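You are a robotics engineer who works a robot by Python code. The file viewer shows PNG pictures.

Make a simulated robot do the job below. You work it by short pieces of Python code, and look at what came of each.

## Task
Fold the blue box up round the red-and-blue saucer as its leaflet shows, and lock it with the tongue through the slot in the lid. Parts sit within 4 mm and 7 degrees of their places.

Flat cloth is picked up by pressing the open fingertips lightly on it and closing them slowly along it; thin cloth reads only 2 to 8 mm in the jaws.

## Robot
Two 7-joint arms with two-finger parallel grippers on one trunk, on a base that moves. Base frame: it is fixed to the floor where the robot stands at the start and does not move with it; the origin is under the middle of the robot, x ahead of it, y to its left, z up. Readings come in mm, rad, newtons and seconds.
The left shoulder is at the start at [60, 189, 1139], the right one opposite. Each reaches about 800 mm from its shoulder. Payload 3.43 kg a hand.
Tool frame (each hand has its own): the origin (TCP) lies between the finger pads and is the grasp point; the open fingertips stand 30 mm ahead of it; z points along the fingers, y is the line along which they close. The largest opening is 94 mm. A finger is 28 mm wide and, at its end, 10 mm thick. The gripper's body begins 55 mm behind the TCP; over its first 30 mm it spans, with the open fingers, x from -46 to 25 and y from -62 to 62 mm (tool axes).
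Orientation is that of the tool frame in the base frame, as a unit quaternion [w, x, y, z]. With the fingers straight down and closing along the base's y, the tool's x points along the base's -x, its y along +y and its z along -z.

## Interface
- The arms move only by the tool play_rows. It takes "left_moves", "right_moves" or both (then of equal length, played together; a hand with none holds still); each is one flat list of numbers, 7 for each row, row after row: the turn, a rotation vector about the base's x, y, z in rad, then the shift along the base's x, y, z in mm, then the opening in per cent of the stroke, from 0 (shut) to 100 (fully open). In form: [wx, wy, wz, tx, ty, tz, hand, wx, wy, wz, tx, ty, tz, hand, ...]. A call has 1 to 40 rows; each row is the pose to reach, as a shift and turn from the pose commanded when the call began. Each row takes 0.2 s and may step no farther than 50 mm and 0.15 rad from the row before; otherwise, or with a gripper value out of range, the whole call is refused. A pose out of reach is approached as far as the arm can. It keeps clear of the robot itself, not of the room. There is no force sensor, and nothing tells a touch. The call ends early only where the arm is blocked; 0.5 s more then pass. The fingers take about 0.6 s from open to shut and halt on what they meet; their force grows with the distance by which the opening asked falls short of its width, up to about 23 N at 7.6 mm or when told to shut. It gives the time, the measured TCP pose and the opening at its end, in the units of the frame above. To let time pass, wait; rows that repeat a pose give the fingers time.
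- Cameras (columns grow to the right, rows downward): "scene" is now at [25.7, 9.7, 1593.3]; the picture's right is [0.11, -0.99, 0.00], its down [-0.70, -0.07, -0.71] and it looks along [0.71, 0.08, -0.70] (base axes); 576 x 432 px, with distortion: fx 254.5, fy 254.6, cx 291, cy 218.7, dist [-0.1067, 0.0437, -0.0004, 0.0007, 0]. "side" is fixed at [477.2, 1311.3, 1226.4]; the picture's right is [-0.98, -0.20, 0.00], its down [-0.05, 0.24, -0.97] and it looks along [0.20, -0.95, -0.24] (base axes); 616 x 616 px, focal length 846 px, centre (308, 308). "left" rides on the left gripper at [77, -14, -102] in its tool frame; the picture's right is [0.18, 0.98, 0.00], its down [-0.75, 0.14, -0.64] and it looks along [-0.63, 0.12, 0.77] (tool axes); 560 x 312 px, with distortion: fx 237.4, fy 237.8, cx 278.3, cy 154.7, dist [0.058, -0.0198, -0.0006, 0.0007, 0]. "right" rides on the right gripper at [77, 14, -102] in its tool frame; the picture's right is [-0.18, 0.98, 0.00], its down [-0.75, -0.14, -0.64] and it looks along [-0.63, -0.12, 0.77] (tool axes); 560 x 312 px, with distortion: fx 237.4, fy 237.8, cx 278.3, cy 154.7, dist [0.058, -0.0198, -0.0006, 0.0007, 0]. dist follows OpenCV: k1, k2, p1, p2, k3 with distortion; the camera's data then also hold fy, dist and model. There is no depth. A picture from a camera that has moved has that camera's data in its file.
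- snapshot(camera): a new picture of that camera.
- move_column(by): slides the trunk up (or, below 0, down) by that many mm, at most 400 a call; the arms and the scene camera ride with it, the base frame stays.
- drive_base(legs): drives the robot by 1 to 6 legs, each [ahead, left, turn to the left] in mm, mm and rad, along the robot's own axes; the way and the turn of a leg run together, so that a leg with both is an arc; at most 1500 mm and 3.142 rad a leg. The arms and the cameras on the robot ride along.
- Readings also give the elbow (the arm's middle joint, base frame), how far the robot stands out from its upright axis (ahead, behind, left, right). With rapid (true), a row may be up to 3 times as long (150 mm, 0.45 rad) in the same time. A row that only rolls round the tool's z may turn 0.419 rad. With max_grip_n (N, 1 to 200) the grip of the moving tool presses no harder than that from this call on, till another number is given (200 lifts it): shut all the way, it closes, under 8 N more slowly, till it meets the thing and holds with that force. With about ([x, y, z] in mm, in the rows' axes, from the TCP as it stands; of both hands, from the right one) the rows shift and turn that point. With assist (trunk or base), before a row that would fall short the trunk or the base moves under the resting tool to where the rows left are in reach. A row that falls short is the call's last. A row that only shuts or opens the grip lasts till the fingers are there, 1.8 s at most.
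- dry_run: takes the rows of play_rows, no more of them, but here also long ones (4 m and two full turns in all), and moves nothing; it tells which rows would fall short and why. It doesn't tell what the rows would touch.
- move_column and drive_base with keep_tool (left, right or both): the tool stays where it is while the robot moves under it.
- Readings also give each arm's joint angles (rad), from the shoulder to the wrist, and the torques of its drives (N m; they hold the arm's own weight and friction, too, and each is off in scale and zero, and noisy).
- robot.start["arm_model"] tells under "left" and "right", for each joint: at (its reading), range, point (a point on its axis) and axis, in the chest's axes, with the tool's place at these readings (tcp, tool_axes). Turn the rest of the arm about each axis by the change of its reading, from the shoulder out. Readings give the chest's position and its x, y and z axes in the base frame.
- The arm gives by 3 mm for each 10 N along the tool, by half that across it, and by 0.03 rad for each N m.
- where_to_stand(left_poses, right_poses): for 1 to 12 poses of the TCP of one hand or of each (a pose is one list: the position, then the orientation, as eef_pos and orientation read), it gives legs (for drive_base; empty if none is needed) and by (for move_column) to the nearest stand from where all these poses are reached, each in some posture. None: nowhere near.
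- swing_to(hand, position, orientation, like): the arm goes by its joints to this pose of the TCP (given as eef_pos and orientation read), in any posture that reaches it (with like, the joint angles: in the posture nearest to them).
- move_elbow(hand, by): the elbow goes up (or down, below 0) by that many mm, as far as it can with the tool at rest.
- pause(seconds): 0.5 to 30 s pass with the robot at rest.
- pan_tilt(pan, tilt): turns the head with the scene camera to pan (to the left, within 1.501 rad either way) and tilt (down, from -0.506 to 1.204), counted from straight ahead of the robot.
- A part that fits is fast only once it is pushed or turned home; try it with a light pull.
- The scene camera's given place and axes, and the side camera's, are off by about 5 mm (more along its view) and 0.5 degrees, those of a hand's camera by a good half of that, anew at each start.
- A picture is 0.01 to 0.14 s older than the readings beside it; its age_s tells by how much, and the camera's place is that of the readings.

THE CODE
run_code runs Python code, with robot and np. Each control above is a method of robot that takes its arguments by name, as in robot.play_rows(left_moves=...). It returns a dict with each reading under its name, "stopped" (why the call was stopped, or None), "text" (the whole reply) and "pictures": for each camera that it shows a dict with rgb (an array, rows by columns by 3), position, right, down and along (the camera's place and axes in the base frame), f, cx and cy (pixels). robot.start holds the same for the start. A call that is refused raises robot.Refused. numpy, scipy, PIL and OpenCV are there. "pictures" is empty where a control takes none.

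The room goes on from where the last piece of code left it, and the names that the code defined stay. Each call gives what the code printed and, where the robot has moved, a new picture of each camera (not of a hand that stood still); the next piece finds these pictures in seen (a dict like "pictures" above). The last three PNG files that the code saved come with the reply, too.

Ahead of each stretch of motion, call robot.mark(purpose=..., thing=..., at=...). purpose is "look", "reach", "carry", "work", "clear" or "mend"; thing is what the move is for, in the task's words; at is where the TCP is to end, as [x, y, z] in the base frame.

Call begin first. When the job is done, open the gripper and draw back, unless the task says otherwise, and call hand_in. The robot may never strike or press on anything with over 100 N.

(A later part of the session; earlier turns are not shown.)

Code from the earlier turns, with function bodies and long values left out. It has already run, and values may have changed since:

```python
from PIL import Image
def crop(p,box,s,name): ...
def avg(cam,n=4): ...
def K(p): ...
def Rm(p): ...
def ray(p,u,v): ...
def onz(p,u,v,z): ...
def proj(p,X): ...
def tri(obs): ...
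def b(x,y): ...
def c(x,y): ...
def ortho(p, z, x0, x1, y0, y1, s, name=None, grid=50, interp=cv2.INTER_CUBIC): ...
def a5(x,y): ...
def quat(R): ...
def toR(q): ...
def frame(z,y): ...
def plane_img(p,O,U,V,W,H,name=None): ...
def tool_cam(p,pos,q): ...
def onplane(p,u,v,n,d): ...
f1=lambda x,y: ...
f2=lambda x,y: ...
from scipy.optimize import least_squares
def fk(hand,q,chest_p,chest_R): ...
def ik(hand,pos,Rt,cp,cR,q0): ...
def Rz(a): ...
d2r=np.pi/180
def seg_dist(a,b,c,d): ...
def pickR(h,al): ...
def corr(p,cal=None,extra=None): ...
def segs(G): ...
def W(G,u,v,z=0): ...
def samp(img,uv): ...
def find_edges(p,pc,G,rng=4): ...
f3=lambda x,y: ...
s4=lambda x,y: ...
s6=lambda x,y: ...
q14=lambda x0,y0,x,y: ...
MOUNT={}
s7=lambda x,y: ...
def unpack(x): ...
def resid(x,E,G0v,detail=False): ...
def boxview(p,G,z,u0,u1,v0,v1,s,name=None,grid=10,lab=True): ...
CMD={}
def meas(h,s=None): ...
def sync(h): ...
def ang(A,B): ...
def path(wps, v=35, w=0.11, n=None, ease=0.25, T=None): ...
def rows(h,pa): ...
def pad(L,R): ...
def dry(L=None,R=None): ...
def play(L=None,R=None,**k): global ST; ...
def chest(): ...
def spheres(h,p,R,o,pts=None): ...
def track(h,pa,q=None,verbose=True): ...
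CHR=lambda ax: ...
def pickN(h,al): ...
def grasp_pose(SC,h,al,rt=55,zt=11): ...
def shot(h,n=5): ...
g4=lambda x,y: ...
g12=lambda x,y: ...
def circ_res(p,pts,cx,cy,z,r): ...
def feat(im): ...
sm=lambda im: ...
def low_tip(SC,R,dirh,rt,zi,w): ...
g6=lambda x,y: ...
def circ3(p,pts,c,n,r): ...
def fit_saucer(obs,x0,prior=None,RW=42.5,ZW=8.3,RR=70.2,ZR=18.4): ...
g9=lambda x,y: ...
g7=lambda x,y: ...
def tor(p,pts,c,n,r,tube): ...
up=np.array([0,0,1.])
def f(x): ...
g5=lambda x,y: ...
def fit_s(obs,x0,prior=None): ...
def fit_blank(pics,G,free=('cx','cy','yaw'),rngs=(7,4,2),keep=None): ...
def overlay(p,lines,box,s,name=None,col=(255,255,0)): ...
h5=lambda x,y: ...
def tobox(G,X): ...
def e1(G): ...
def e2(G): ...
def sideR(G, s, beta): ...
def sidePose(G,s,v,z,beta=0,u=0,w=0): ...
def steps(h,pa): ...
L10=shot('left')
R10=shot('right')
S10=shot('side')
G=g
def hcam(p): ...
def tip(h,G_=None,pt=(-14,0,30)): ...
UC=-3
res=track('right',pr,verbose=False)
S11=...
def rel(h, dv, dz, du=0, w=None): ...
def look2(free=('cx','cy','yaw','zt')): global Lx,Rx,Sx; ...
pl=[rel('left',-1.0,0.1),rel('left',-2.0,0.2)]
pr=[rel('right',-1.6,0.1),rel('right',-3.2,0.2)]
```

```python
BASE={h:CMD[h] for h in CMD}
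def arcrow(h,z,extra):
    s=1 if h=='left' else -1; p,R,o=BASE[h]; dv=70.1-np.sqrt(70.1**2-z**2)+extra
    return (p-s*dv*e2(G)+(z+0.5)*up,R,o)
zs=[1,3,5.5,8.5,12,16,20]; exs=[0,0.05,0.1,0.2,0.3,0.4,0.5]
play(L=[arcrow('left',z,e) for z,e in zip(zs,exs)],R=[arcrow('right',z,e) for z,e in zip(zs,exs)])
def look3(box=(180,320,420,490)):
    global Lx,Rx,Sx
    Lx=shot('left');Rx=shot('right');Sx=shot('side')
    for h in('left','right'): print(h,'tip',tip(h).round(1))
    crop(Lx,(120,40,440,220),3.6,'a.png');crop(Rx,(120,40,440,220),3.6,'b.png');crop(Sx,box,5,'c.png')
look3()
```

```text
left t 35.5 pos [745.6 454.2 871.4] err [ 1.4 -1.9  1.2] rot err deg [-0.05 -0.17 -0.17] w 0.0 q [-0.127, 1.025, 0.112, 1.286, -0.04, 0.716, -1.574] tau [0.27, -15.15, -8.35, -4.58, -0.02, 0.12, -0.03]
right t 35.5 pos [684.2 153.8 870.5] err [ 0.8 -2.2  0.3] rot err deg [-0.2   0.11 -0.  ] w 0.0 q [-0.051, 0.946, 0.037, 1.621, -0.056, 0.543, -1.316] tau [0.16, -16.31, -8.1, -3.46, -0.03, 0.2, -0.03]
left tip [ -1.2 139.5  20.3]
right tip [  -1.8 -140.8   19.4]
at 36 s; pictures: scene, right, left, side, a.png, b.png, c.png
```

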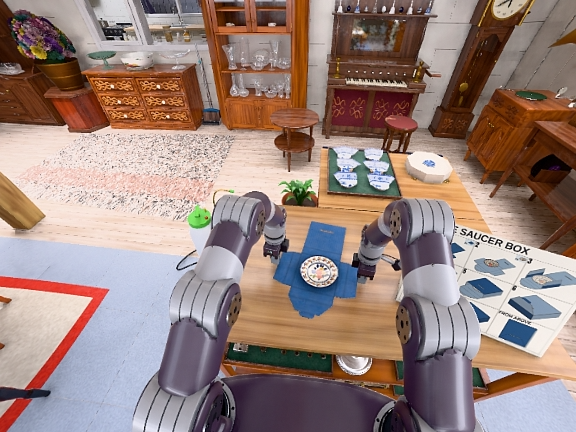

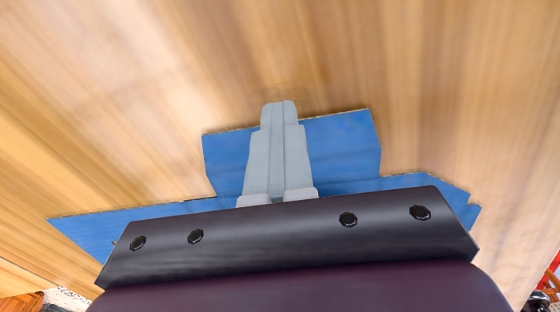

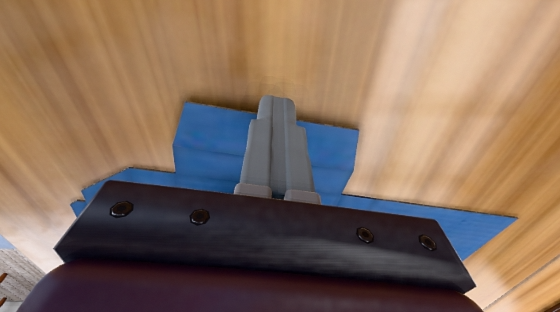

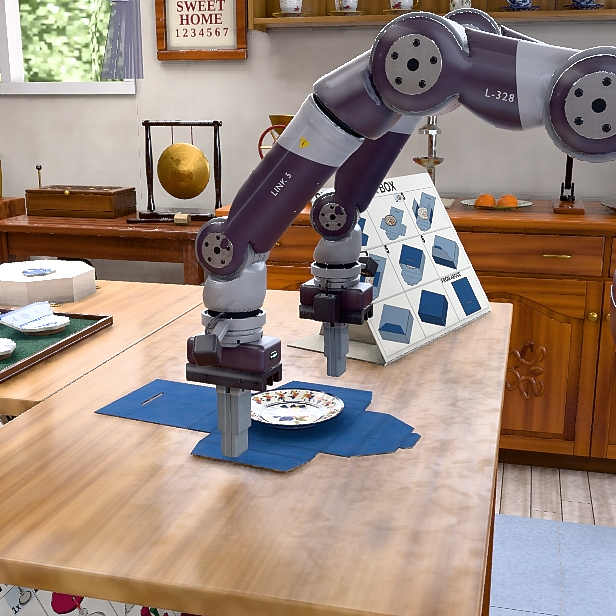

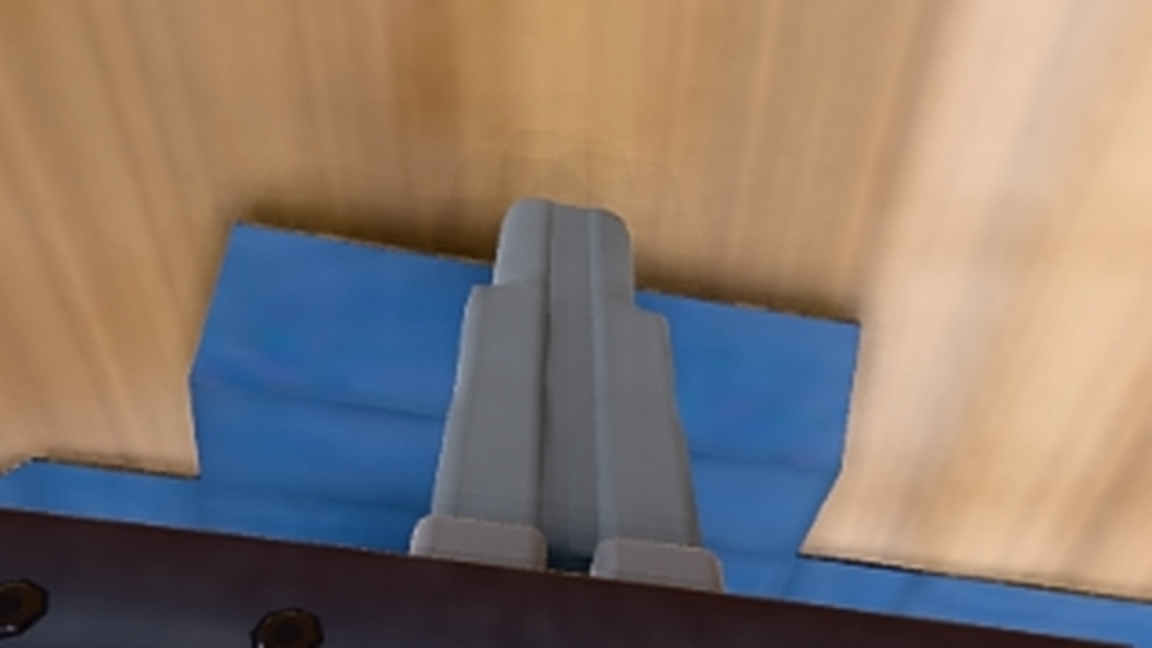

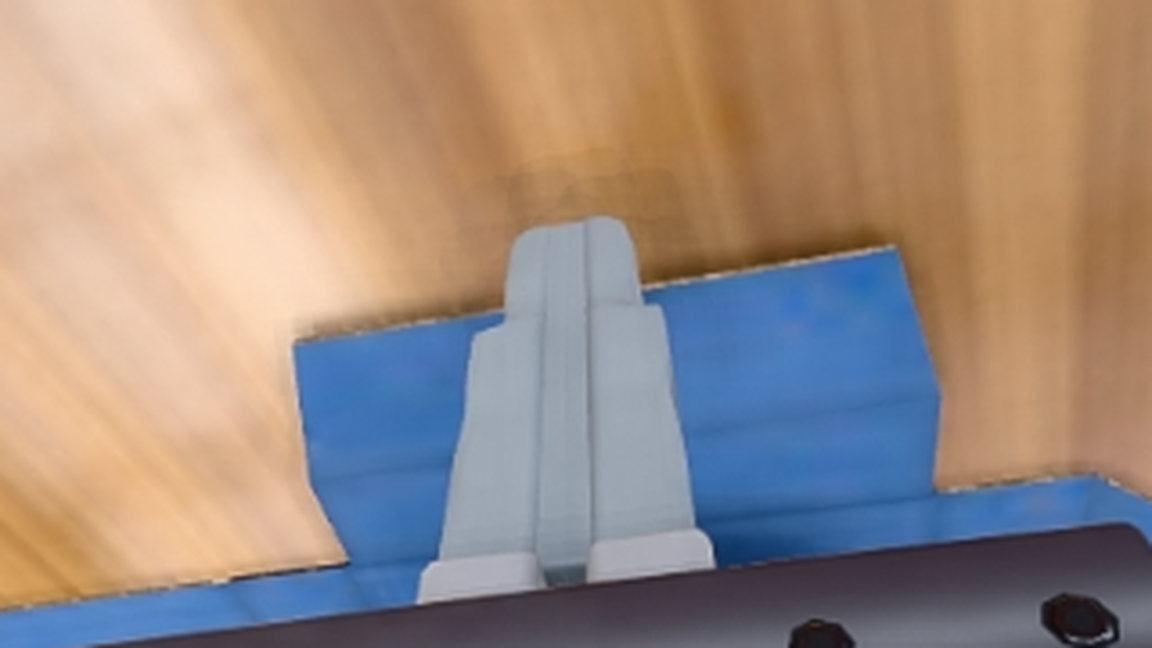

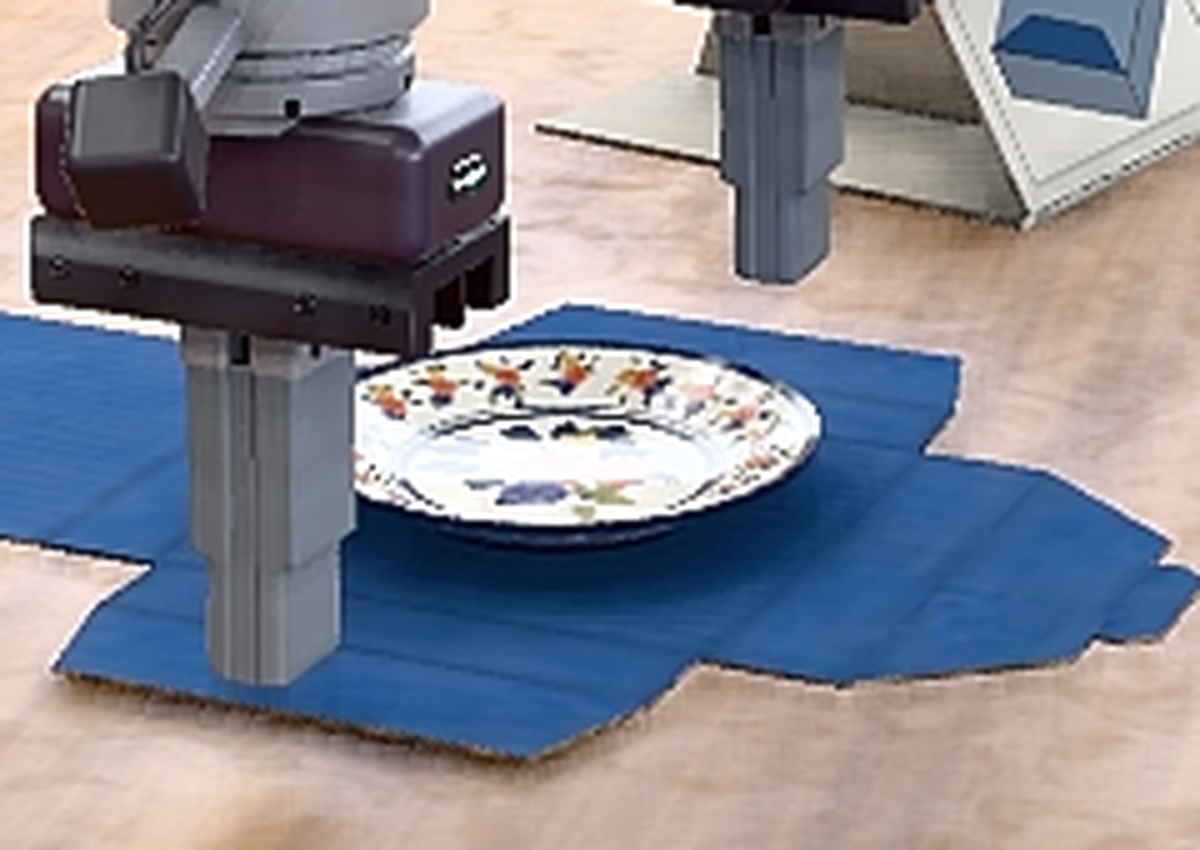

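```python
G.update(L1=0,L2=0,R1=0,R2=0,B1=0,B2=0,F1=0,F2=0,F3=0)
TH=1.5
def chain(G,side,d,t,zoff=0):
    # point at flat distance d from the base crease, lateral t, zoff above the mid-plane -> box coordinates (u,v,z)
    if side in'LR': Ls=[G['Hs'],G['Fs']];a0=G['B']
    elif side=='B': Ls=[G['Hb'],G['Ll']];a0=G['A']
    else: Ls=[G['Hf'],G['Lf'],G['Lt']];a0=G['A']
    r_,z,th=a0,TH/2,0
    for i,L in enumerate(Ls):
        th+=G[side+str(i+1)]*d2r; l=min(d,L) if i<len(Ls)-1 else d
        r_+=l*np.cos(th);z+=l*np.sin(th);d-=l
        if d<=1e-9:break
    r_-=zoff*np.sin(th);z+=zoff*np.cos(th)
    return {'L':(t,r_,z),'R':(t,-r_,z),'B':(r_,t,z),'F':(-r_,t,z)}[side]
def WB(G,c): return W(G,*np.array(c,float).T)
def edges3(G):
    # (side, (d,t) start, (d,t) end, outward (d,t)); crease lines have outward None
    g=type('g',(),G);o=[]
    for sd_ in'LR':
        H,F=g.Hs,g.Hs+g.Fs
        for s in(1,-1): o+=[(sd_,(0.5,s*(g.A-g.d0)),(H,s*(g.A-g.d1)),(0,s)),(sd_,(H+.01,s*(g.A-g.d1)),(F,s*(g.A-g.d2)),(0.3,s))]
        o+=[(sd_,(F,-g.A+g.d2),(F,g.A-g.d2),(1,0)),(sd_,(H,-70),(H,70),None),(sd_,(0.01,-70),(0.01,70),None)]
    H,F=g.Hb,g.Hb+g.Ll
    for s in(1,-1): o+=[('B',(0.5,s*g.Wb),(H,s*g.Wb),(0,s)),('B',(H+.01,s*g.Wb),(F,s*g.Wb),(0,s))]
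    o+=[('B',(F,-g.Wb),(F,g.Wb),(1,0)),('B',(H,-70),(H,70),None),('B',(0.01,-70),(0.01,70),None)]
    o+=[('B',(132.6,-27),(132.6,27),(1,0)),('B',(139.6,-27),(139.6,27),(-1,0))]
    H,F,T=g.Hf,g.Hf+g.Lf,g.Hf+g.Lf+g.Lt
    for s in(1,-1): o+=[('F',(0.5,s*g.Wf),(H,s*g.Wf),(0,s)),('F',(H+.01,s*g.Wf),(F,s*g.Wn),(0.8,s)),('F',(F,s*g.Wn),(F,s*25),(1,0)),('F',(F+.01,s*24.5),(F+7,s*25),(0,s)),('F',(F+7,s*25),(T,s*19),(0.7,s))]
    o+=[('F',(T,-19),(T,19),(1,0)),('F',(H,-70),(H,70),None),('F',(0.01,-70),(0.01,70),None),('F',(F,-24),(F,24),None)]
    return o
def lines3(G,sides='LRBF',zoff=0): return [WB(G,[chain(G,s,*a,zoff),chain(G,s,*b_,zoff)]) for s,a,b_,n in edges3(G) if s in sides]
def find3(p,G,rng,sides):
    img=p['rgb'].astype(float);H_,W_=img.shape[:2];res=[]
    for sd_,a,b_,n in edges3(G):
        if n is None or sd_ not in sides: continue
        a=np.array(a,float);b_=np.array(b_,float);L=np.linalg.norm(b_-a);d=(b_-a)/L;n=np.array(n,float)
        for t in np.linspace(2.5/L,1-2.5/L,max(2,int(L/5))):
            m=a+t*(b_-a); X=WB(G,[chain(G,sd_,*m),chain(G,sd_,*(m+d*.5)),chain(G,sd_,*(m-n*.5)),chain(G,sd_,*m,TH/2),chain(G,sd_,*m,-TH/2)])
            if (X[0]-p['position'])@p['along']<30: continue
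            uv=proj(p,X)
            if not(rng+4<uv[0,0]<W_-rng-4 and rng+4<uv[0,1]<H_-rng-4): continue
            tn=uv[1]-uv[0];tn/=np.linalg.norm(tn);nn=np.array([-tn[1],tn[0]]);nn*=-np.sign(nn@(uv[2]-uv[0]))
            # the blue face seen is the one turned to the camera
            zo=TH/2 if (X[3]-X[4])@(p['position']-X[0])>0 else -TH/2
            u0=uv[3] if zo>0 else uv[4]
            ss=np.arange(-rng-2.5,rng+2.51,0.25); pr=np.mean([samp(img,u0+ss[:,None]*nn+k*tn) for k in(-1,0,1)],0)
            bl=(pr[:,2]-pr[:,0])/(pr.sum(1)+30)
            if bl[0]<0.2 or bl[-1]>0.0: continue
            rr=pr[:,0]; mid=(rr[:4].mean()+rr[-4:].mean())/2
            k=np.where((rr[:-1]<mid)&(rr[1:]>=mid))[0]
            if len(k)!=1: continue
            k=k[0]; o=ss[k]+0.25*(mid-rr[k])/(rr[k+1]-rr[k])
            zo=TH/2 if (uv[3]-uv[4])@nn>0 else -TH/2
            res.append((sd_,m,zo,u0+o*nn,nn))
    return res
def fit3(pics,G,free,sides='LRBF',rngs=(6,3,2),pts=(),prior=None,show=True):
    G=dict(G);x00=np.array([G[k] for k in free],float)
    for rng in rngs:
        E=[find3(p,G,rng,sides) for p in pics]
        def f(x):
            g=dict(G);g.update(zip(free,x));o=[]
            for p,e in zip(pics,E):
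                if e: o.append(((proj(p,WB(g,[chain(g,s,*m,zo) for s,m,zo,_,_ in e]))-np.array([a[3] for a in e]))*np.array([a[4] for a in e])).sum(1))
            for p,sd_,m,uv in pts: o.append(2*(proj(p,WB(g,[chain(g,sd_,*m)]))[0]-uv))
            o.append((x-x00)/np.array([(prior or {}).get(k,0.3 if k=='yaw' else 50) for k in free]))
            return np.concatenate(o)
        s=least_squares(f,[G[k] for k in free],loss='soft_l1',f_scale=0.6,x_scale='jac');G.update(zip(free,s.x))
    if show:
        sd=np.sqrt(np.diag(np.linalg.pinv(s.jac.T@s.jac)))*0.6
        print({k:(round(float(G[k]),4 if k=='yaw' else 1),round(float(e),3 if k=='yaw' else 1)) for k,e in zip(free,sd)},[len(e) for e in E],'rms',np.sqrt((s.fun**2).mean()).round(2))
    return G
SOFF=np.array([0.8,1.7,0.0])
def scam(p):
    d=corr(p);d['position']=d['position']+SOFF;return d
g=fit3([scam(S11)],G,('cx','cy','yaw','L1','R1'))
g=fit3([scam(Sx)],G,('cx','cy','yaw','L1','R1'))
g=fit3([scam(Sx),hcam(Lx),hcam(Rx)],G,('cx','cy','yaw','zt','L1','R1','L2','R2'))
for p,k in((Lx,'L'),(Rx,'R')):
    g1=fit3([hcam(p)],g,('cx','cy','yaw','zt',k+'1',k+'2'));print(tip(p['hand'],g1).round(1),np.round(chain(g1,k,70.1,0),1))
```

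```text
{'cx': (716.8, 0.1), 'cy': (304.1, 0.2), 'yaw': (-0.2009, 0.001), 'L1': (-0.1, 0.2), 'R1': (0.1, 0.2)} [185] rms 0.16
{'cx': (716.8, 0.1), 'cy': (305.7, 0.2), 'yaw': (-0.2078, 0.001), 'L1': (-0.6, 0.2), 'R1': (1.5, 0.2)} [193] rms 0.25
{'cx': (717.1, 0.1), 'cy': (305.2, 0.1), 'yaw': (-0.2081, 0.001), 'zt': (821.3, 0.1), 'L1': (2.4, 1.3), 'R1': (4.1, 1.3), 'L2': (-6.8, 2.4), 'R2': (-4.9, 2.4)} [198, 94, 119] rms 0.86
{'cx': (717.5, 0.1), 'cy': (305.4, 0.2), 'yaw': (-0.2035, 0.001), 'zt': (823.5, 0.1), 'L1': (1.3, 1.1), 'L2': (-5.4, 2.4)} [101] rms 0.39
[ -2.4 138.2  17.6] [  0.  144.6  -1.4]
{'cx': (717.4, 0.1), 'cy': (304.8, 0.2), 'yaw': (-0.2072, 0.001), 'zt': (821.4, 0.2), 'R1': (4.0, 1.3), 'R2': (-1.8, 2.5)} [119] rms 0.46
[  -1.5 -141.5   18.7] [   0.  -144.6    4.4]
at 36 s; pictures: none, as the robot has not moved
```

```python
Sx=shot('side',10)
def cr(p,box,s): return np.array(Image.fromarray(p['rgb']).crop(box).resize((int((box[2]-box[0])*s),int((box[3]-box[1])*s)),Image.BICUBIC))
Image.fromarray(np.vstack([cr(S10,(180,420,340,480),8),cr(Sx,(180,420,340,480),8)])).save('a.png')
Image.fromarray(np.vstack([cr(S10,(270,372,430,432),8),cr(Sx,(270,372,430,432),8)])).save('b.png')
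g=fit3([scam(Sx)],G,('cx','cy','yaw'),sides='BF')
overlay(hcam(Lx),lines3(g,zoff=0.75),(60,80,540,250),2.8,'c.png');
```

```text
{'cx': (716.5, 0.2), 'cy': (305.6, 0.2), 'yaw': (-0.2059, 0.002)} [114] rms 0.19
at 36 s; pictures: a.png, b.png, c.png
```

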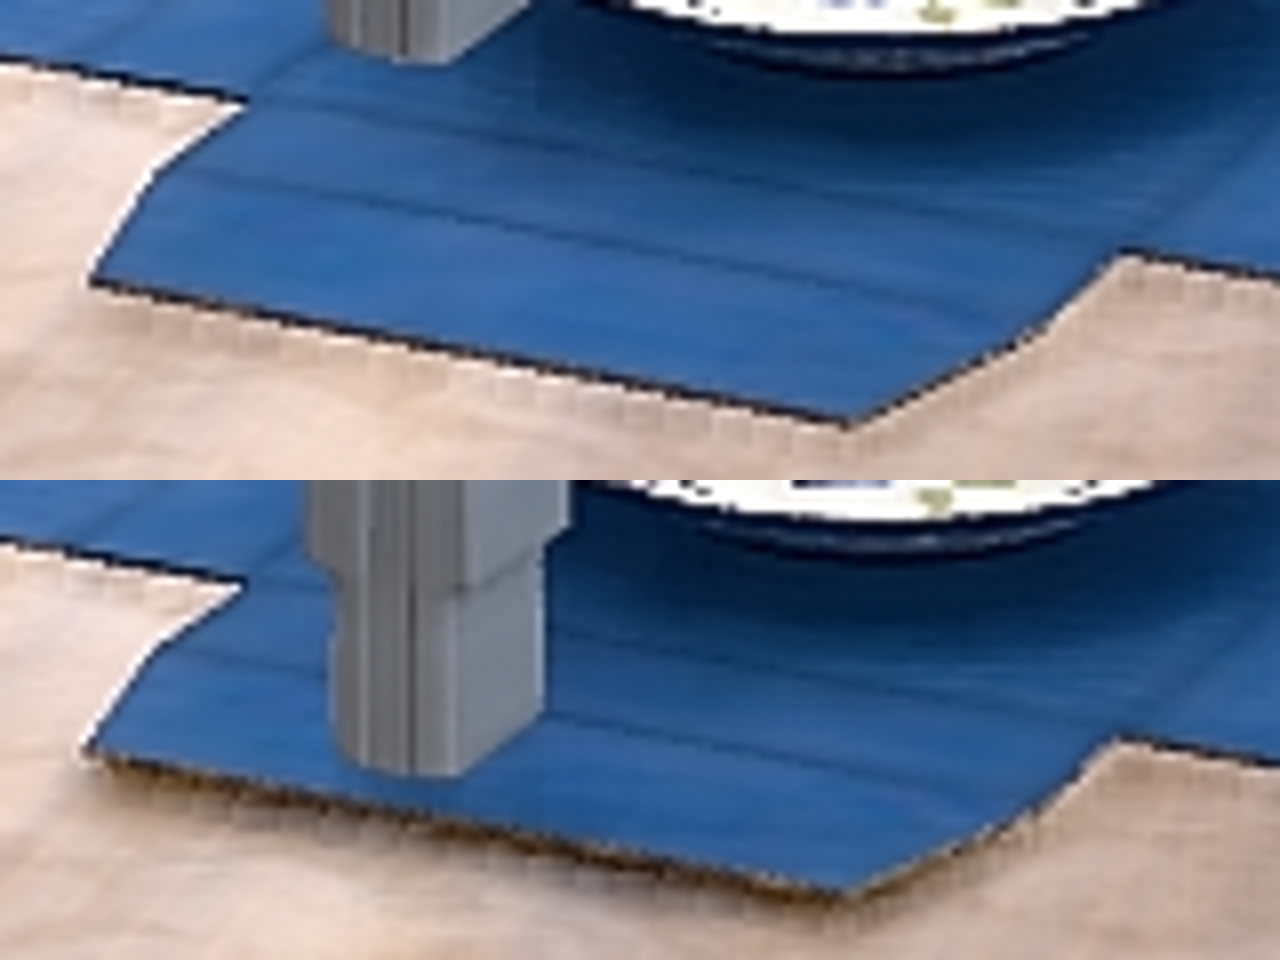

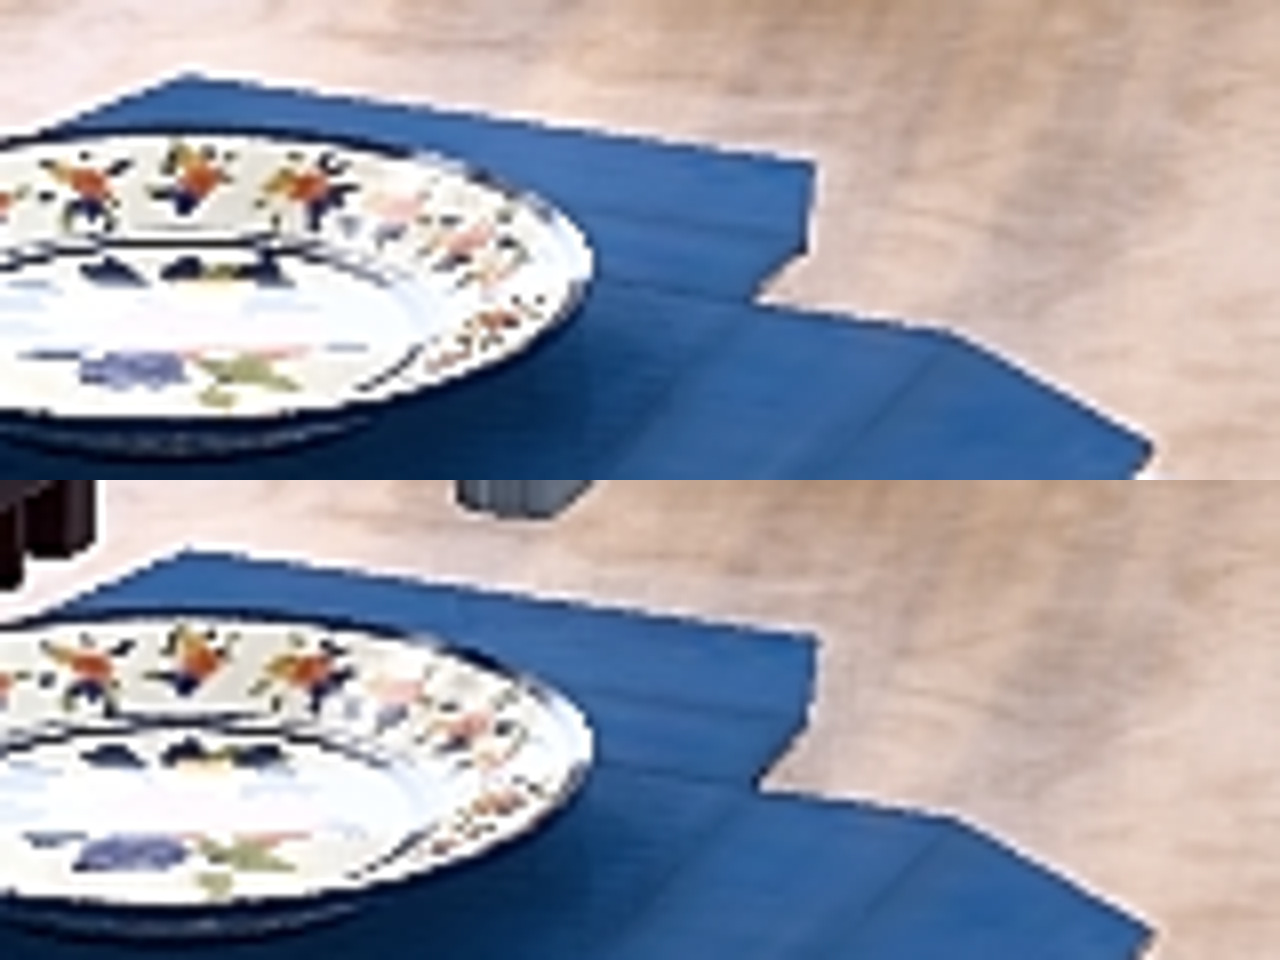

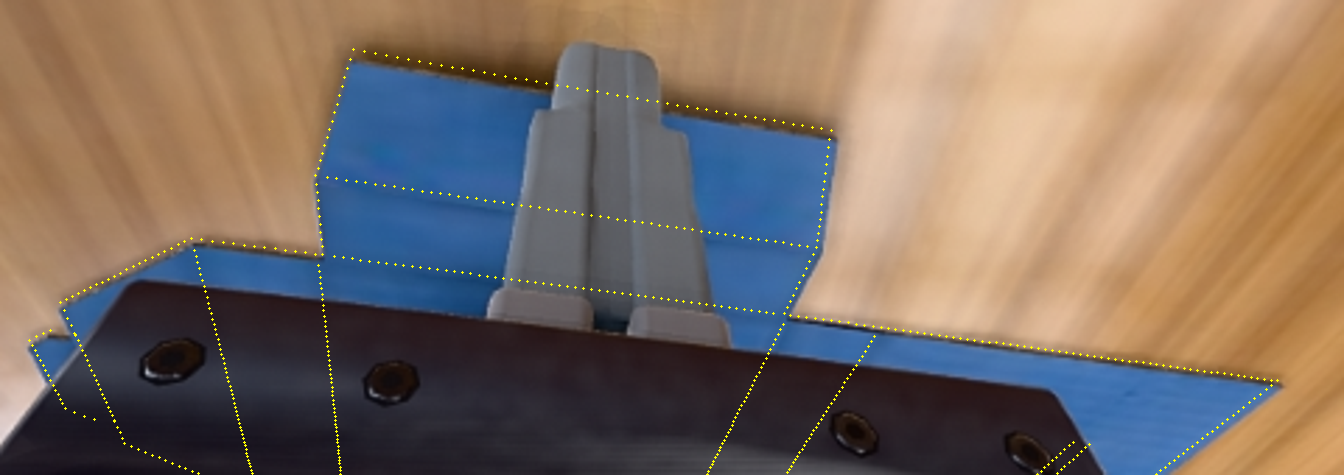

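```python
G.update(cx=716.7,cy=305.5,yaw=-0.206,L1=2,R1=2.6)
def brow(h,dv,z):
    s=1 if h=='left' else -1; p,R,o=BASE[h]; return (p+1.3*e2(G)+s*dv*e2(G)+(z+0.7)*up,R,o)
def liftrows(h):
    o=[brow(h,0.5,18),brow(h,3.8,12),brow(h,4.2,5),brow(h,3.8,0.6),brow(h,2.0,0.1),brow(h,0.3,0.1),brow(h,-0.7,0.1)]
    for z,e in zip([1.5,5,10,16,23,30,36],[0.8,1.0,1.3,1.7,2.0,2.2,2.3]):
        o.append(brow(h,-(70.04-np.sqrt(70.1**2-(z+2.8)**2))-e,z))
    return o
robot.mark(purpose="mend",thing="blue box side walls",at=[float(a) for a in liftrows('right')[-1][0]])
play(L=liftrows('left'),R=liftrows('right'))
look3()
```

```text
left t 38.7 pos [743.2 446.9 886.7] err [ 0.9 -0.2  0.3] rot err deg [ 0.22  0.05 -0.16] w 0.0 q [-0.145, 0.986, 0.11, 1.3, -0.045, 0.742, -1.553] tau [-0.97, -15.7, -8.28, -3.98, 0.73, 0.06, -0.08]
right t 38.7 pos [686.8 164.8 886.5] err [ 0.9 -2.8  0.1] rot err deg [-0.43  0.22  0.16] w 0.0 q [-0.075, 0.918, 0.03, 1.616, -0.058, 0.585, -1.29] tau [-0.86, -17.04, -8.33, -3.46, 0.39, -0.15, -0.05]
left tip [ -3.  130.7  35.6]
right tip [  -0.7 -130.9   35.3]
at 39 s; pictures: scene, right, left, side, a.png, b.png, c.png
```

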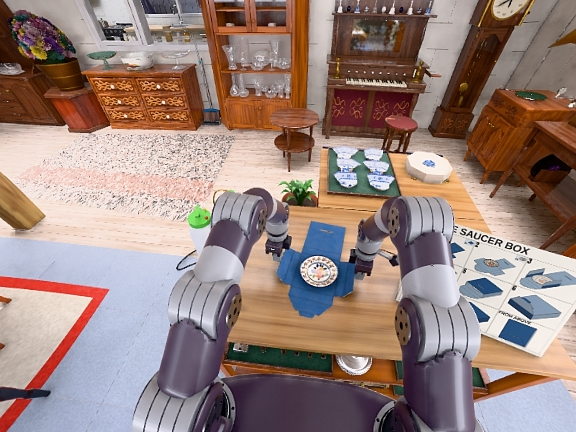

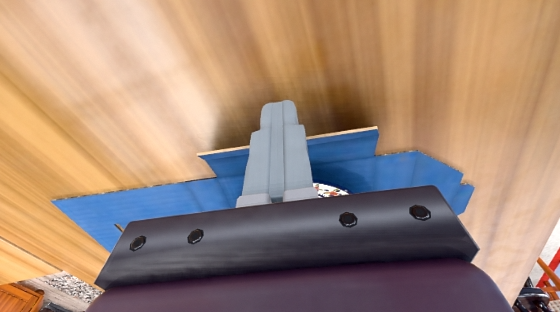

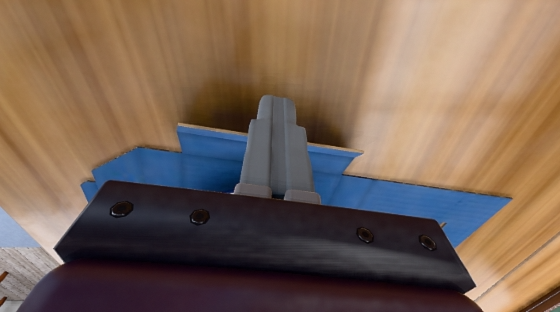

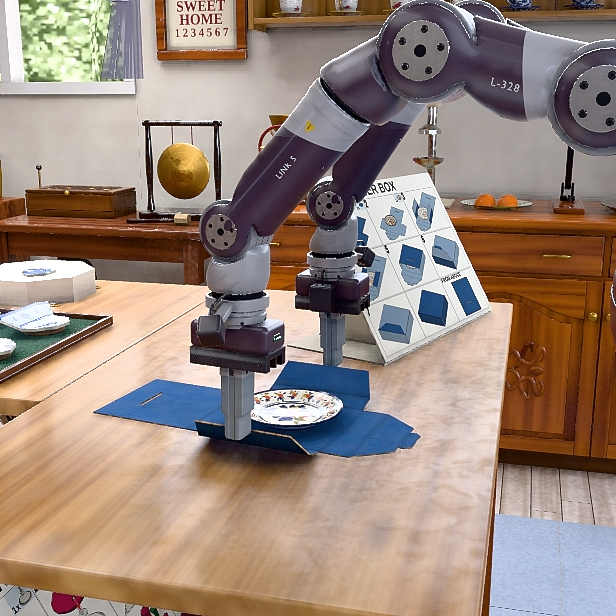

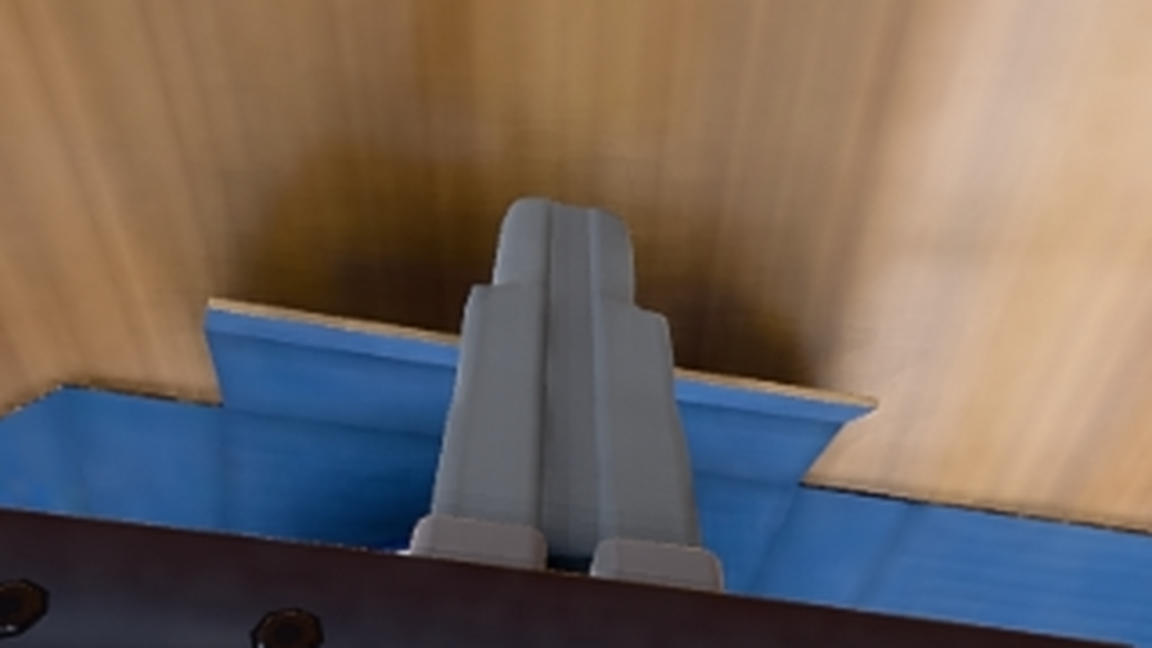

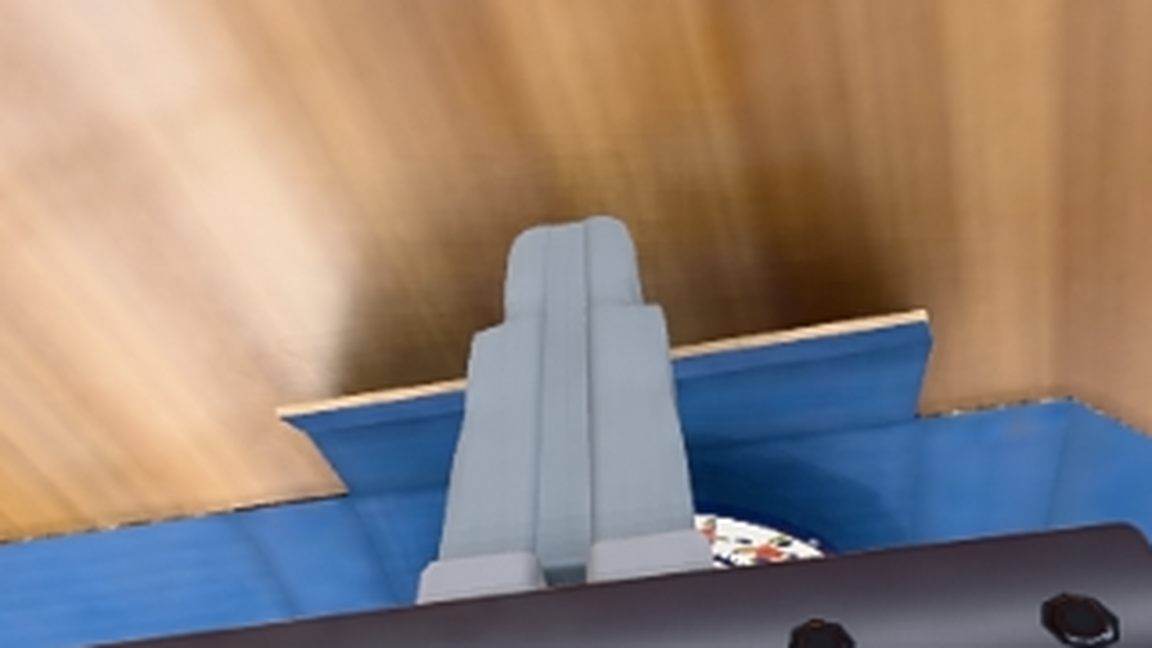

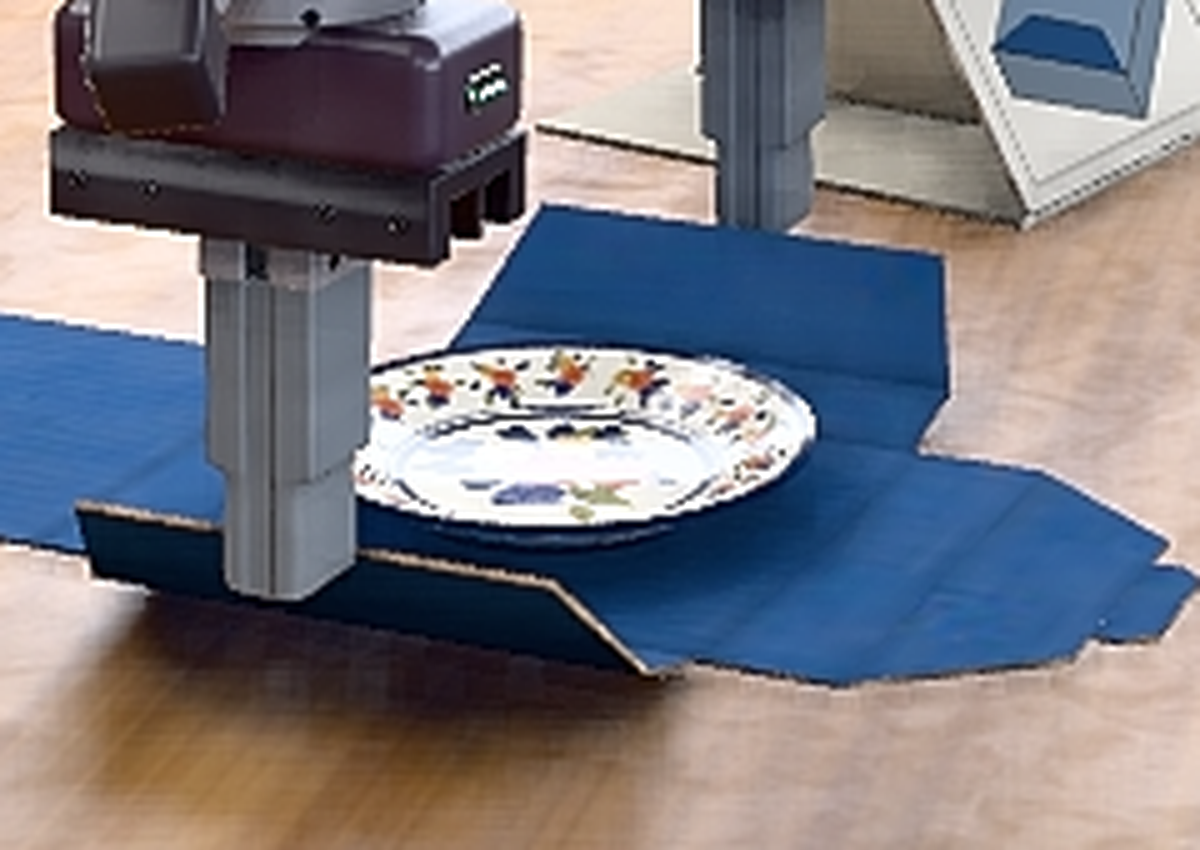

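```python
TH=1.8
cs=lambda x,y:(180+x/5-.5,320+y/5-.5); ch=lambda x,y:(120+x/3.6-.5,40+y/3.6-.5)
Sc_,Lc_,Rc_=scam(Sx),hcam(Lx),hcam(Rx)
Fe=G['Hs']+G['Fs']; a1=G['A']-G['d1']; a2=G['A']-G['d2']
pts=[(Sc_,'L',(Fe,a2),cs(77,505)),(Sc_,'L',(Fe,-a2),cs(550,579)),(Sc_,'L',(G['Hs'],-a1),cs(649,675)),(Sc_,'L',(G['Hs'],a1),cs(92,576)),
(Sc_,'R',(Fe,a2),cs(543,206)),(Sc_,'R',(Fe,-a2),cs(943,257)),(Sc_,'R',(G['Hs'],-a1),cs(949,393)),
(Lc_,'L',(Fe,-a2),ch(210,303)),(Lc_,'L',(Fe,a2),ch(878,403)),(Rc_,'R',(Fe,a2),ch(276,412)),(Rc_,'R',(Fe,-a2),ch(927,315))]
g=dict(G,L1=18,L2=35,R1=18,R2=35)
g=fit3([Sc_,Lc_,Rc_],g,('cx','cy','yaw','zt','L1','L2','R1','R2'),sides='BF',pts=pts)
for k,h in(('L','left'),('R','right')): print(np.round(chain(g,k,Fe,0),1),tip(h,g).round(1))
overlay(Sc_,lines3(g),(180,320,420,490),5,'a.png');
```

```text
{'cx': (717.0, 0.1), 'cy': (306.0, 0.1), 'yaw': (-0.2016, 0.001), 'zt': (820.5, 0.1), 'L1': (16.0, 0.6), 'L2': (32.7, 1.1), 'R1': (14.4, 0.8), 'R2': (33.2, 1.3)} [126, 75, 81] rms 0.53
[  0.  130.   39.2] [ -2.6 130.1  35.8]
[   0.  -130.8   37.9] [  -1.5 -131.5   35.5]
at 39 s; pictures: a.png
```

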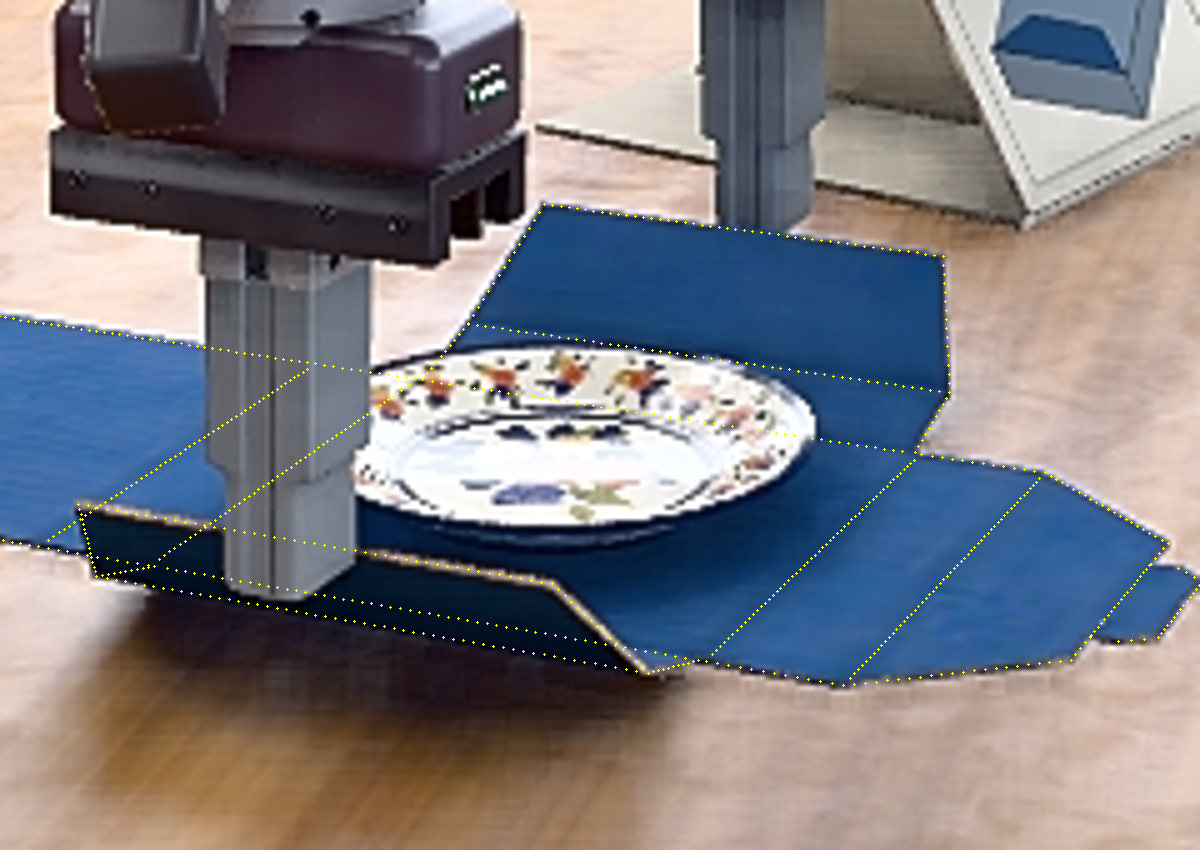

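```python
G=g
def c2(th1): return np.array([G['B']+G['Hs']*np.cos(th1*d2r),TH/2+G['Hs']*np.sin(th1*d2r)])
def onflap(th1,th2,s,off=TH/2):
    ph=(th1+th2)*d2r; return c2(th1)+s*np.array([np.cos(ph),np.sin(ph)])+off*np.array([np.sin(ph),-np.cos(ph)])
def tipcmd(h):
    p,R,_=CMD[h]; return tobox(G,p+R@np.array([-14,0,30.]))
print(tipcmd('left').round(1),tipcmd('right').round(1),onflap(15.2,33,40))
# reading minus command, unloaded, in box axes (u,v,z)
OFFS={'left':np.array([1.2,-1.2,0.6]),'right':np.array([1.0,-1.4,0.0])}
def spose(h,v,z,beta,u=-3,w=0):
    s=1 if h=='left' else -1; o=OFFS[h]; return sidePose(G,s,v-s*o[1],z-o[2],beta,u,w)
plan=[]
for th1,th2,drop,be in[(19,33,3,-1.5),(25,33,3,-1),(32,32,3.5,0),(39,31,4.5,1),(46,30,6,2),(53,29,9,3)]:
    e=onflap(th1,th2,40); plan.append((e[0]-0.3-drop*np.tan(be*d2r),e[1]-drop,be))
for th1,th2,s_,be in[(60,28,27,4),(66,27,24,5),(72,27,22,6),(77,27,21,7)]:
    e=onflap(th1,th2,s_); plan.append((e[0]-0.2,e[1],be))
print(np.round(plan,1))
pl=[spose('left',*a) for a in plan];pr=[spose('right',*a) for a in plan]
print(steps('left',pl),steps('right',pr),min(r_[2] for r_ in track('right',pr,verbose=False)));t=dry(L=pl,R=pr);print(t)
if 'every row' in t:
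    robot.mark(purpose="work",thing="blue box side walls",at=[float(a) for a in pr[-1][0]])
    play(L=pl,R=pr);look3((180,300,420,480))
```

```text
[ -3.5 130.   35.5] [  -2.8 -128.7   35.5] [131.00467089  38.01019828]
[[128.2  38.7  -1.5]
 [123.6  44.1  -1. ]
 [118.2  48.9   0. ]
 [112.2  52.6   1. ]
 [105.6  55.1   2. ]
 [ 98.4  55.4   3. ]
 [ 91.3  53.9   4. ]
 [ 86.3  52.4   5. ]
 [ 81.2  51.4   6. ]
 [ 77.   50.8   7. ]]
(np.float64(6.837378570010763), np.float64(0.017453292519943313)) (np.float64(6.837378570010729), np.float64(0.017453292519943313)) 80.38976247460633
every row is in reach
left t 41.3 pos [735.1 399.  899.4] err [ 1.8 -1.4  0.6] rot err deg [ 0.31 -0.1  -0.16] w 0.0 q [-0.183, 0.96, 0.112, 1.306, 0.168, 0.764, -1.672] tau [-0.23, -15.22, -8.49, -4.35, 0.38, 0.1, -0.09]
right t 41.3 pos [695.6 214.3 898.5] err [ 0.1 -1.1 -0.9] rot err deg [ 0.11  0.14 -0.15] w 0.0 q [-0.115, 0.897, 0.03, 1.604, 0.213, 0.586, -1.468] tau [-0.48, -17.2, -8.35, -3.38, 0.22, 0.05, -0.02]
left tip [-1.  77.3 50.7]
right tip [ -2.7 -76.6  50. ]
at 41 s; pictures: scene, right, left, side, a.png, b.png, c.png
```

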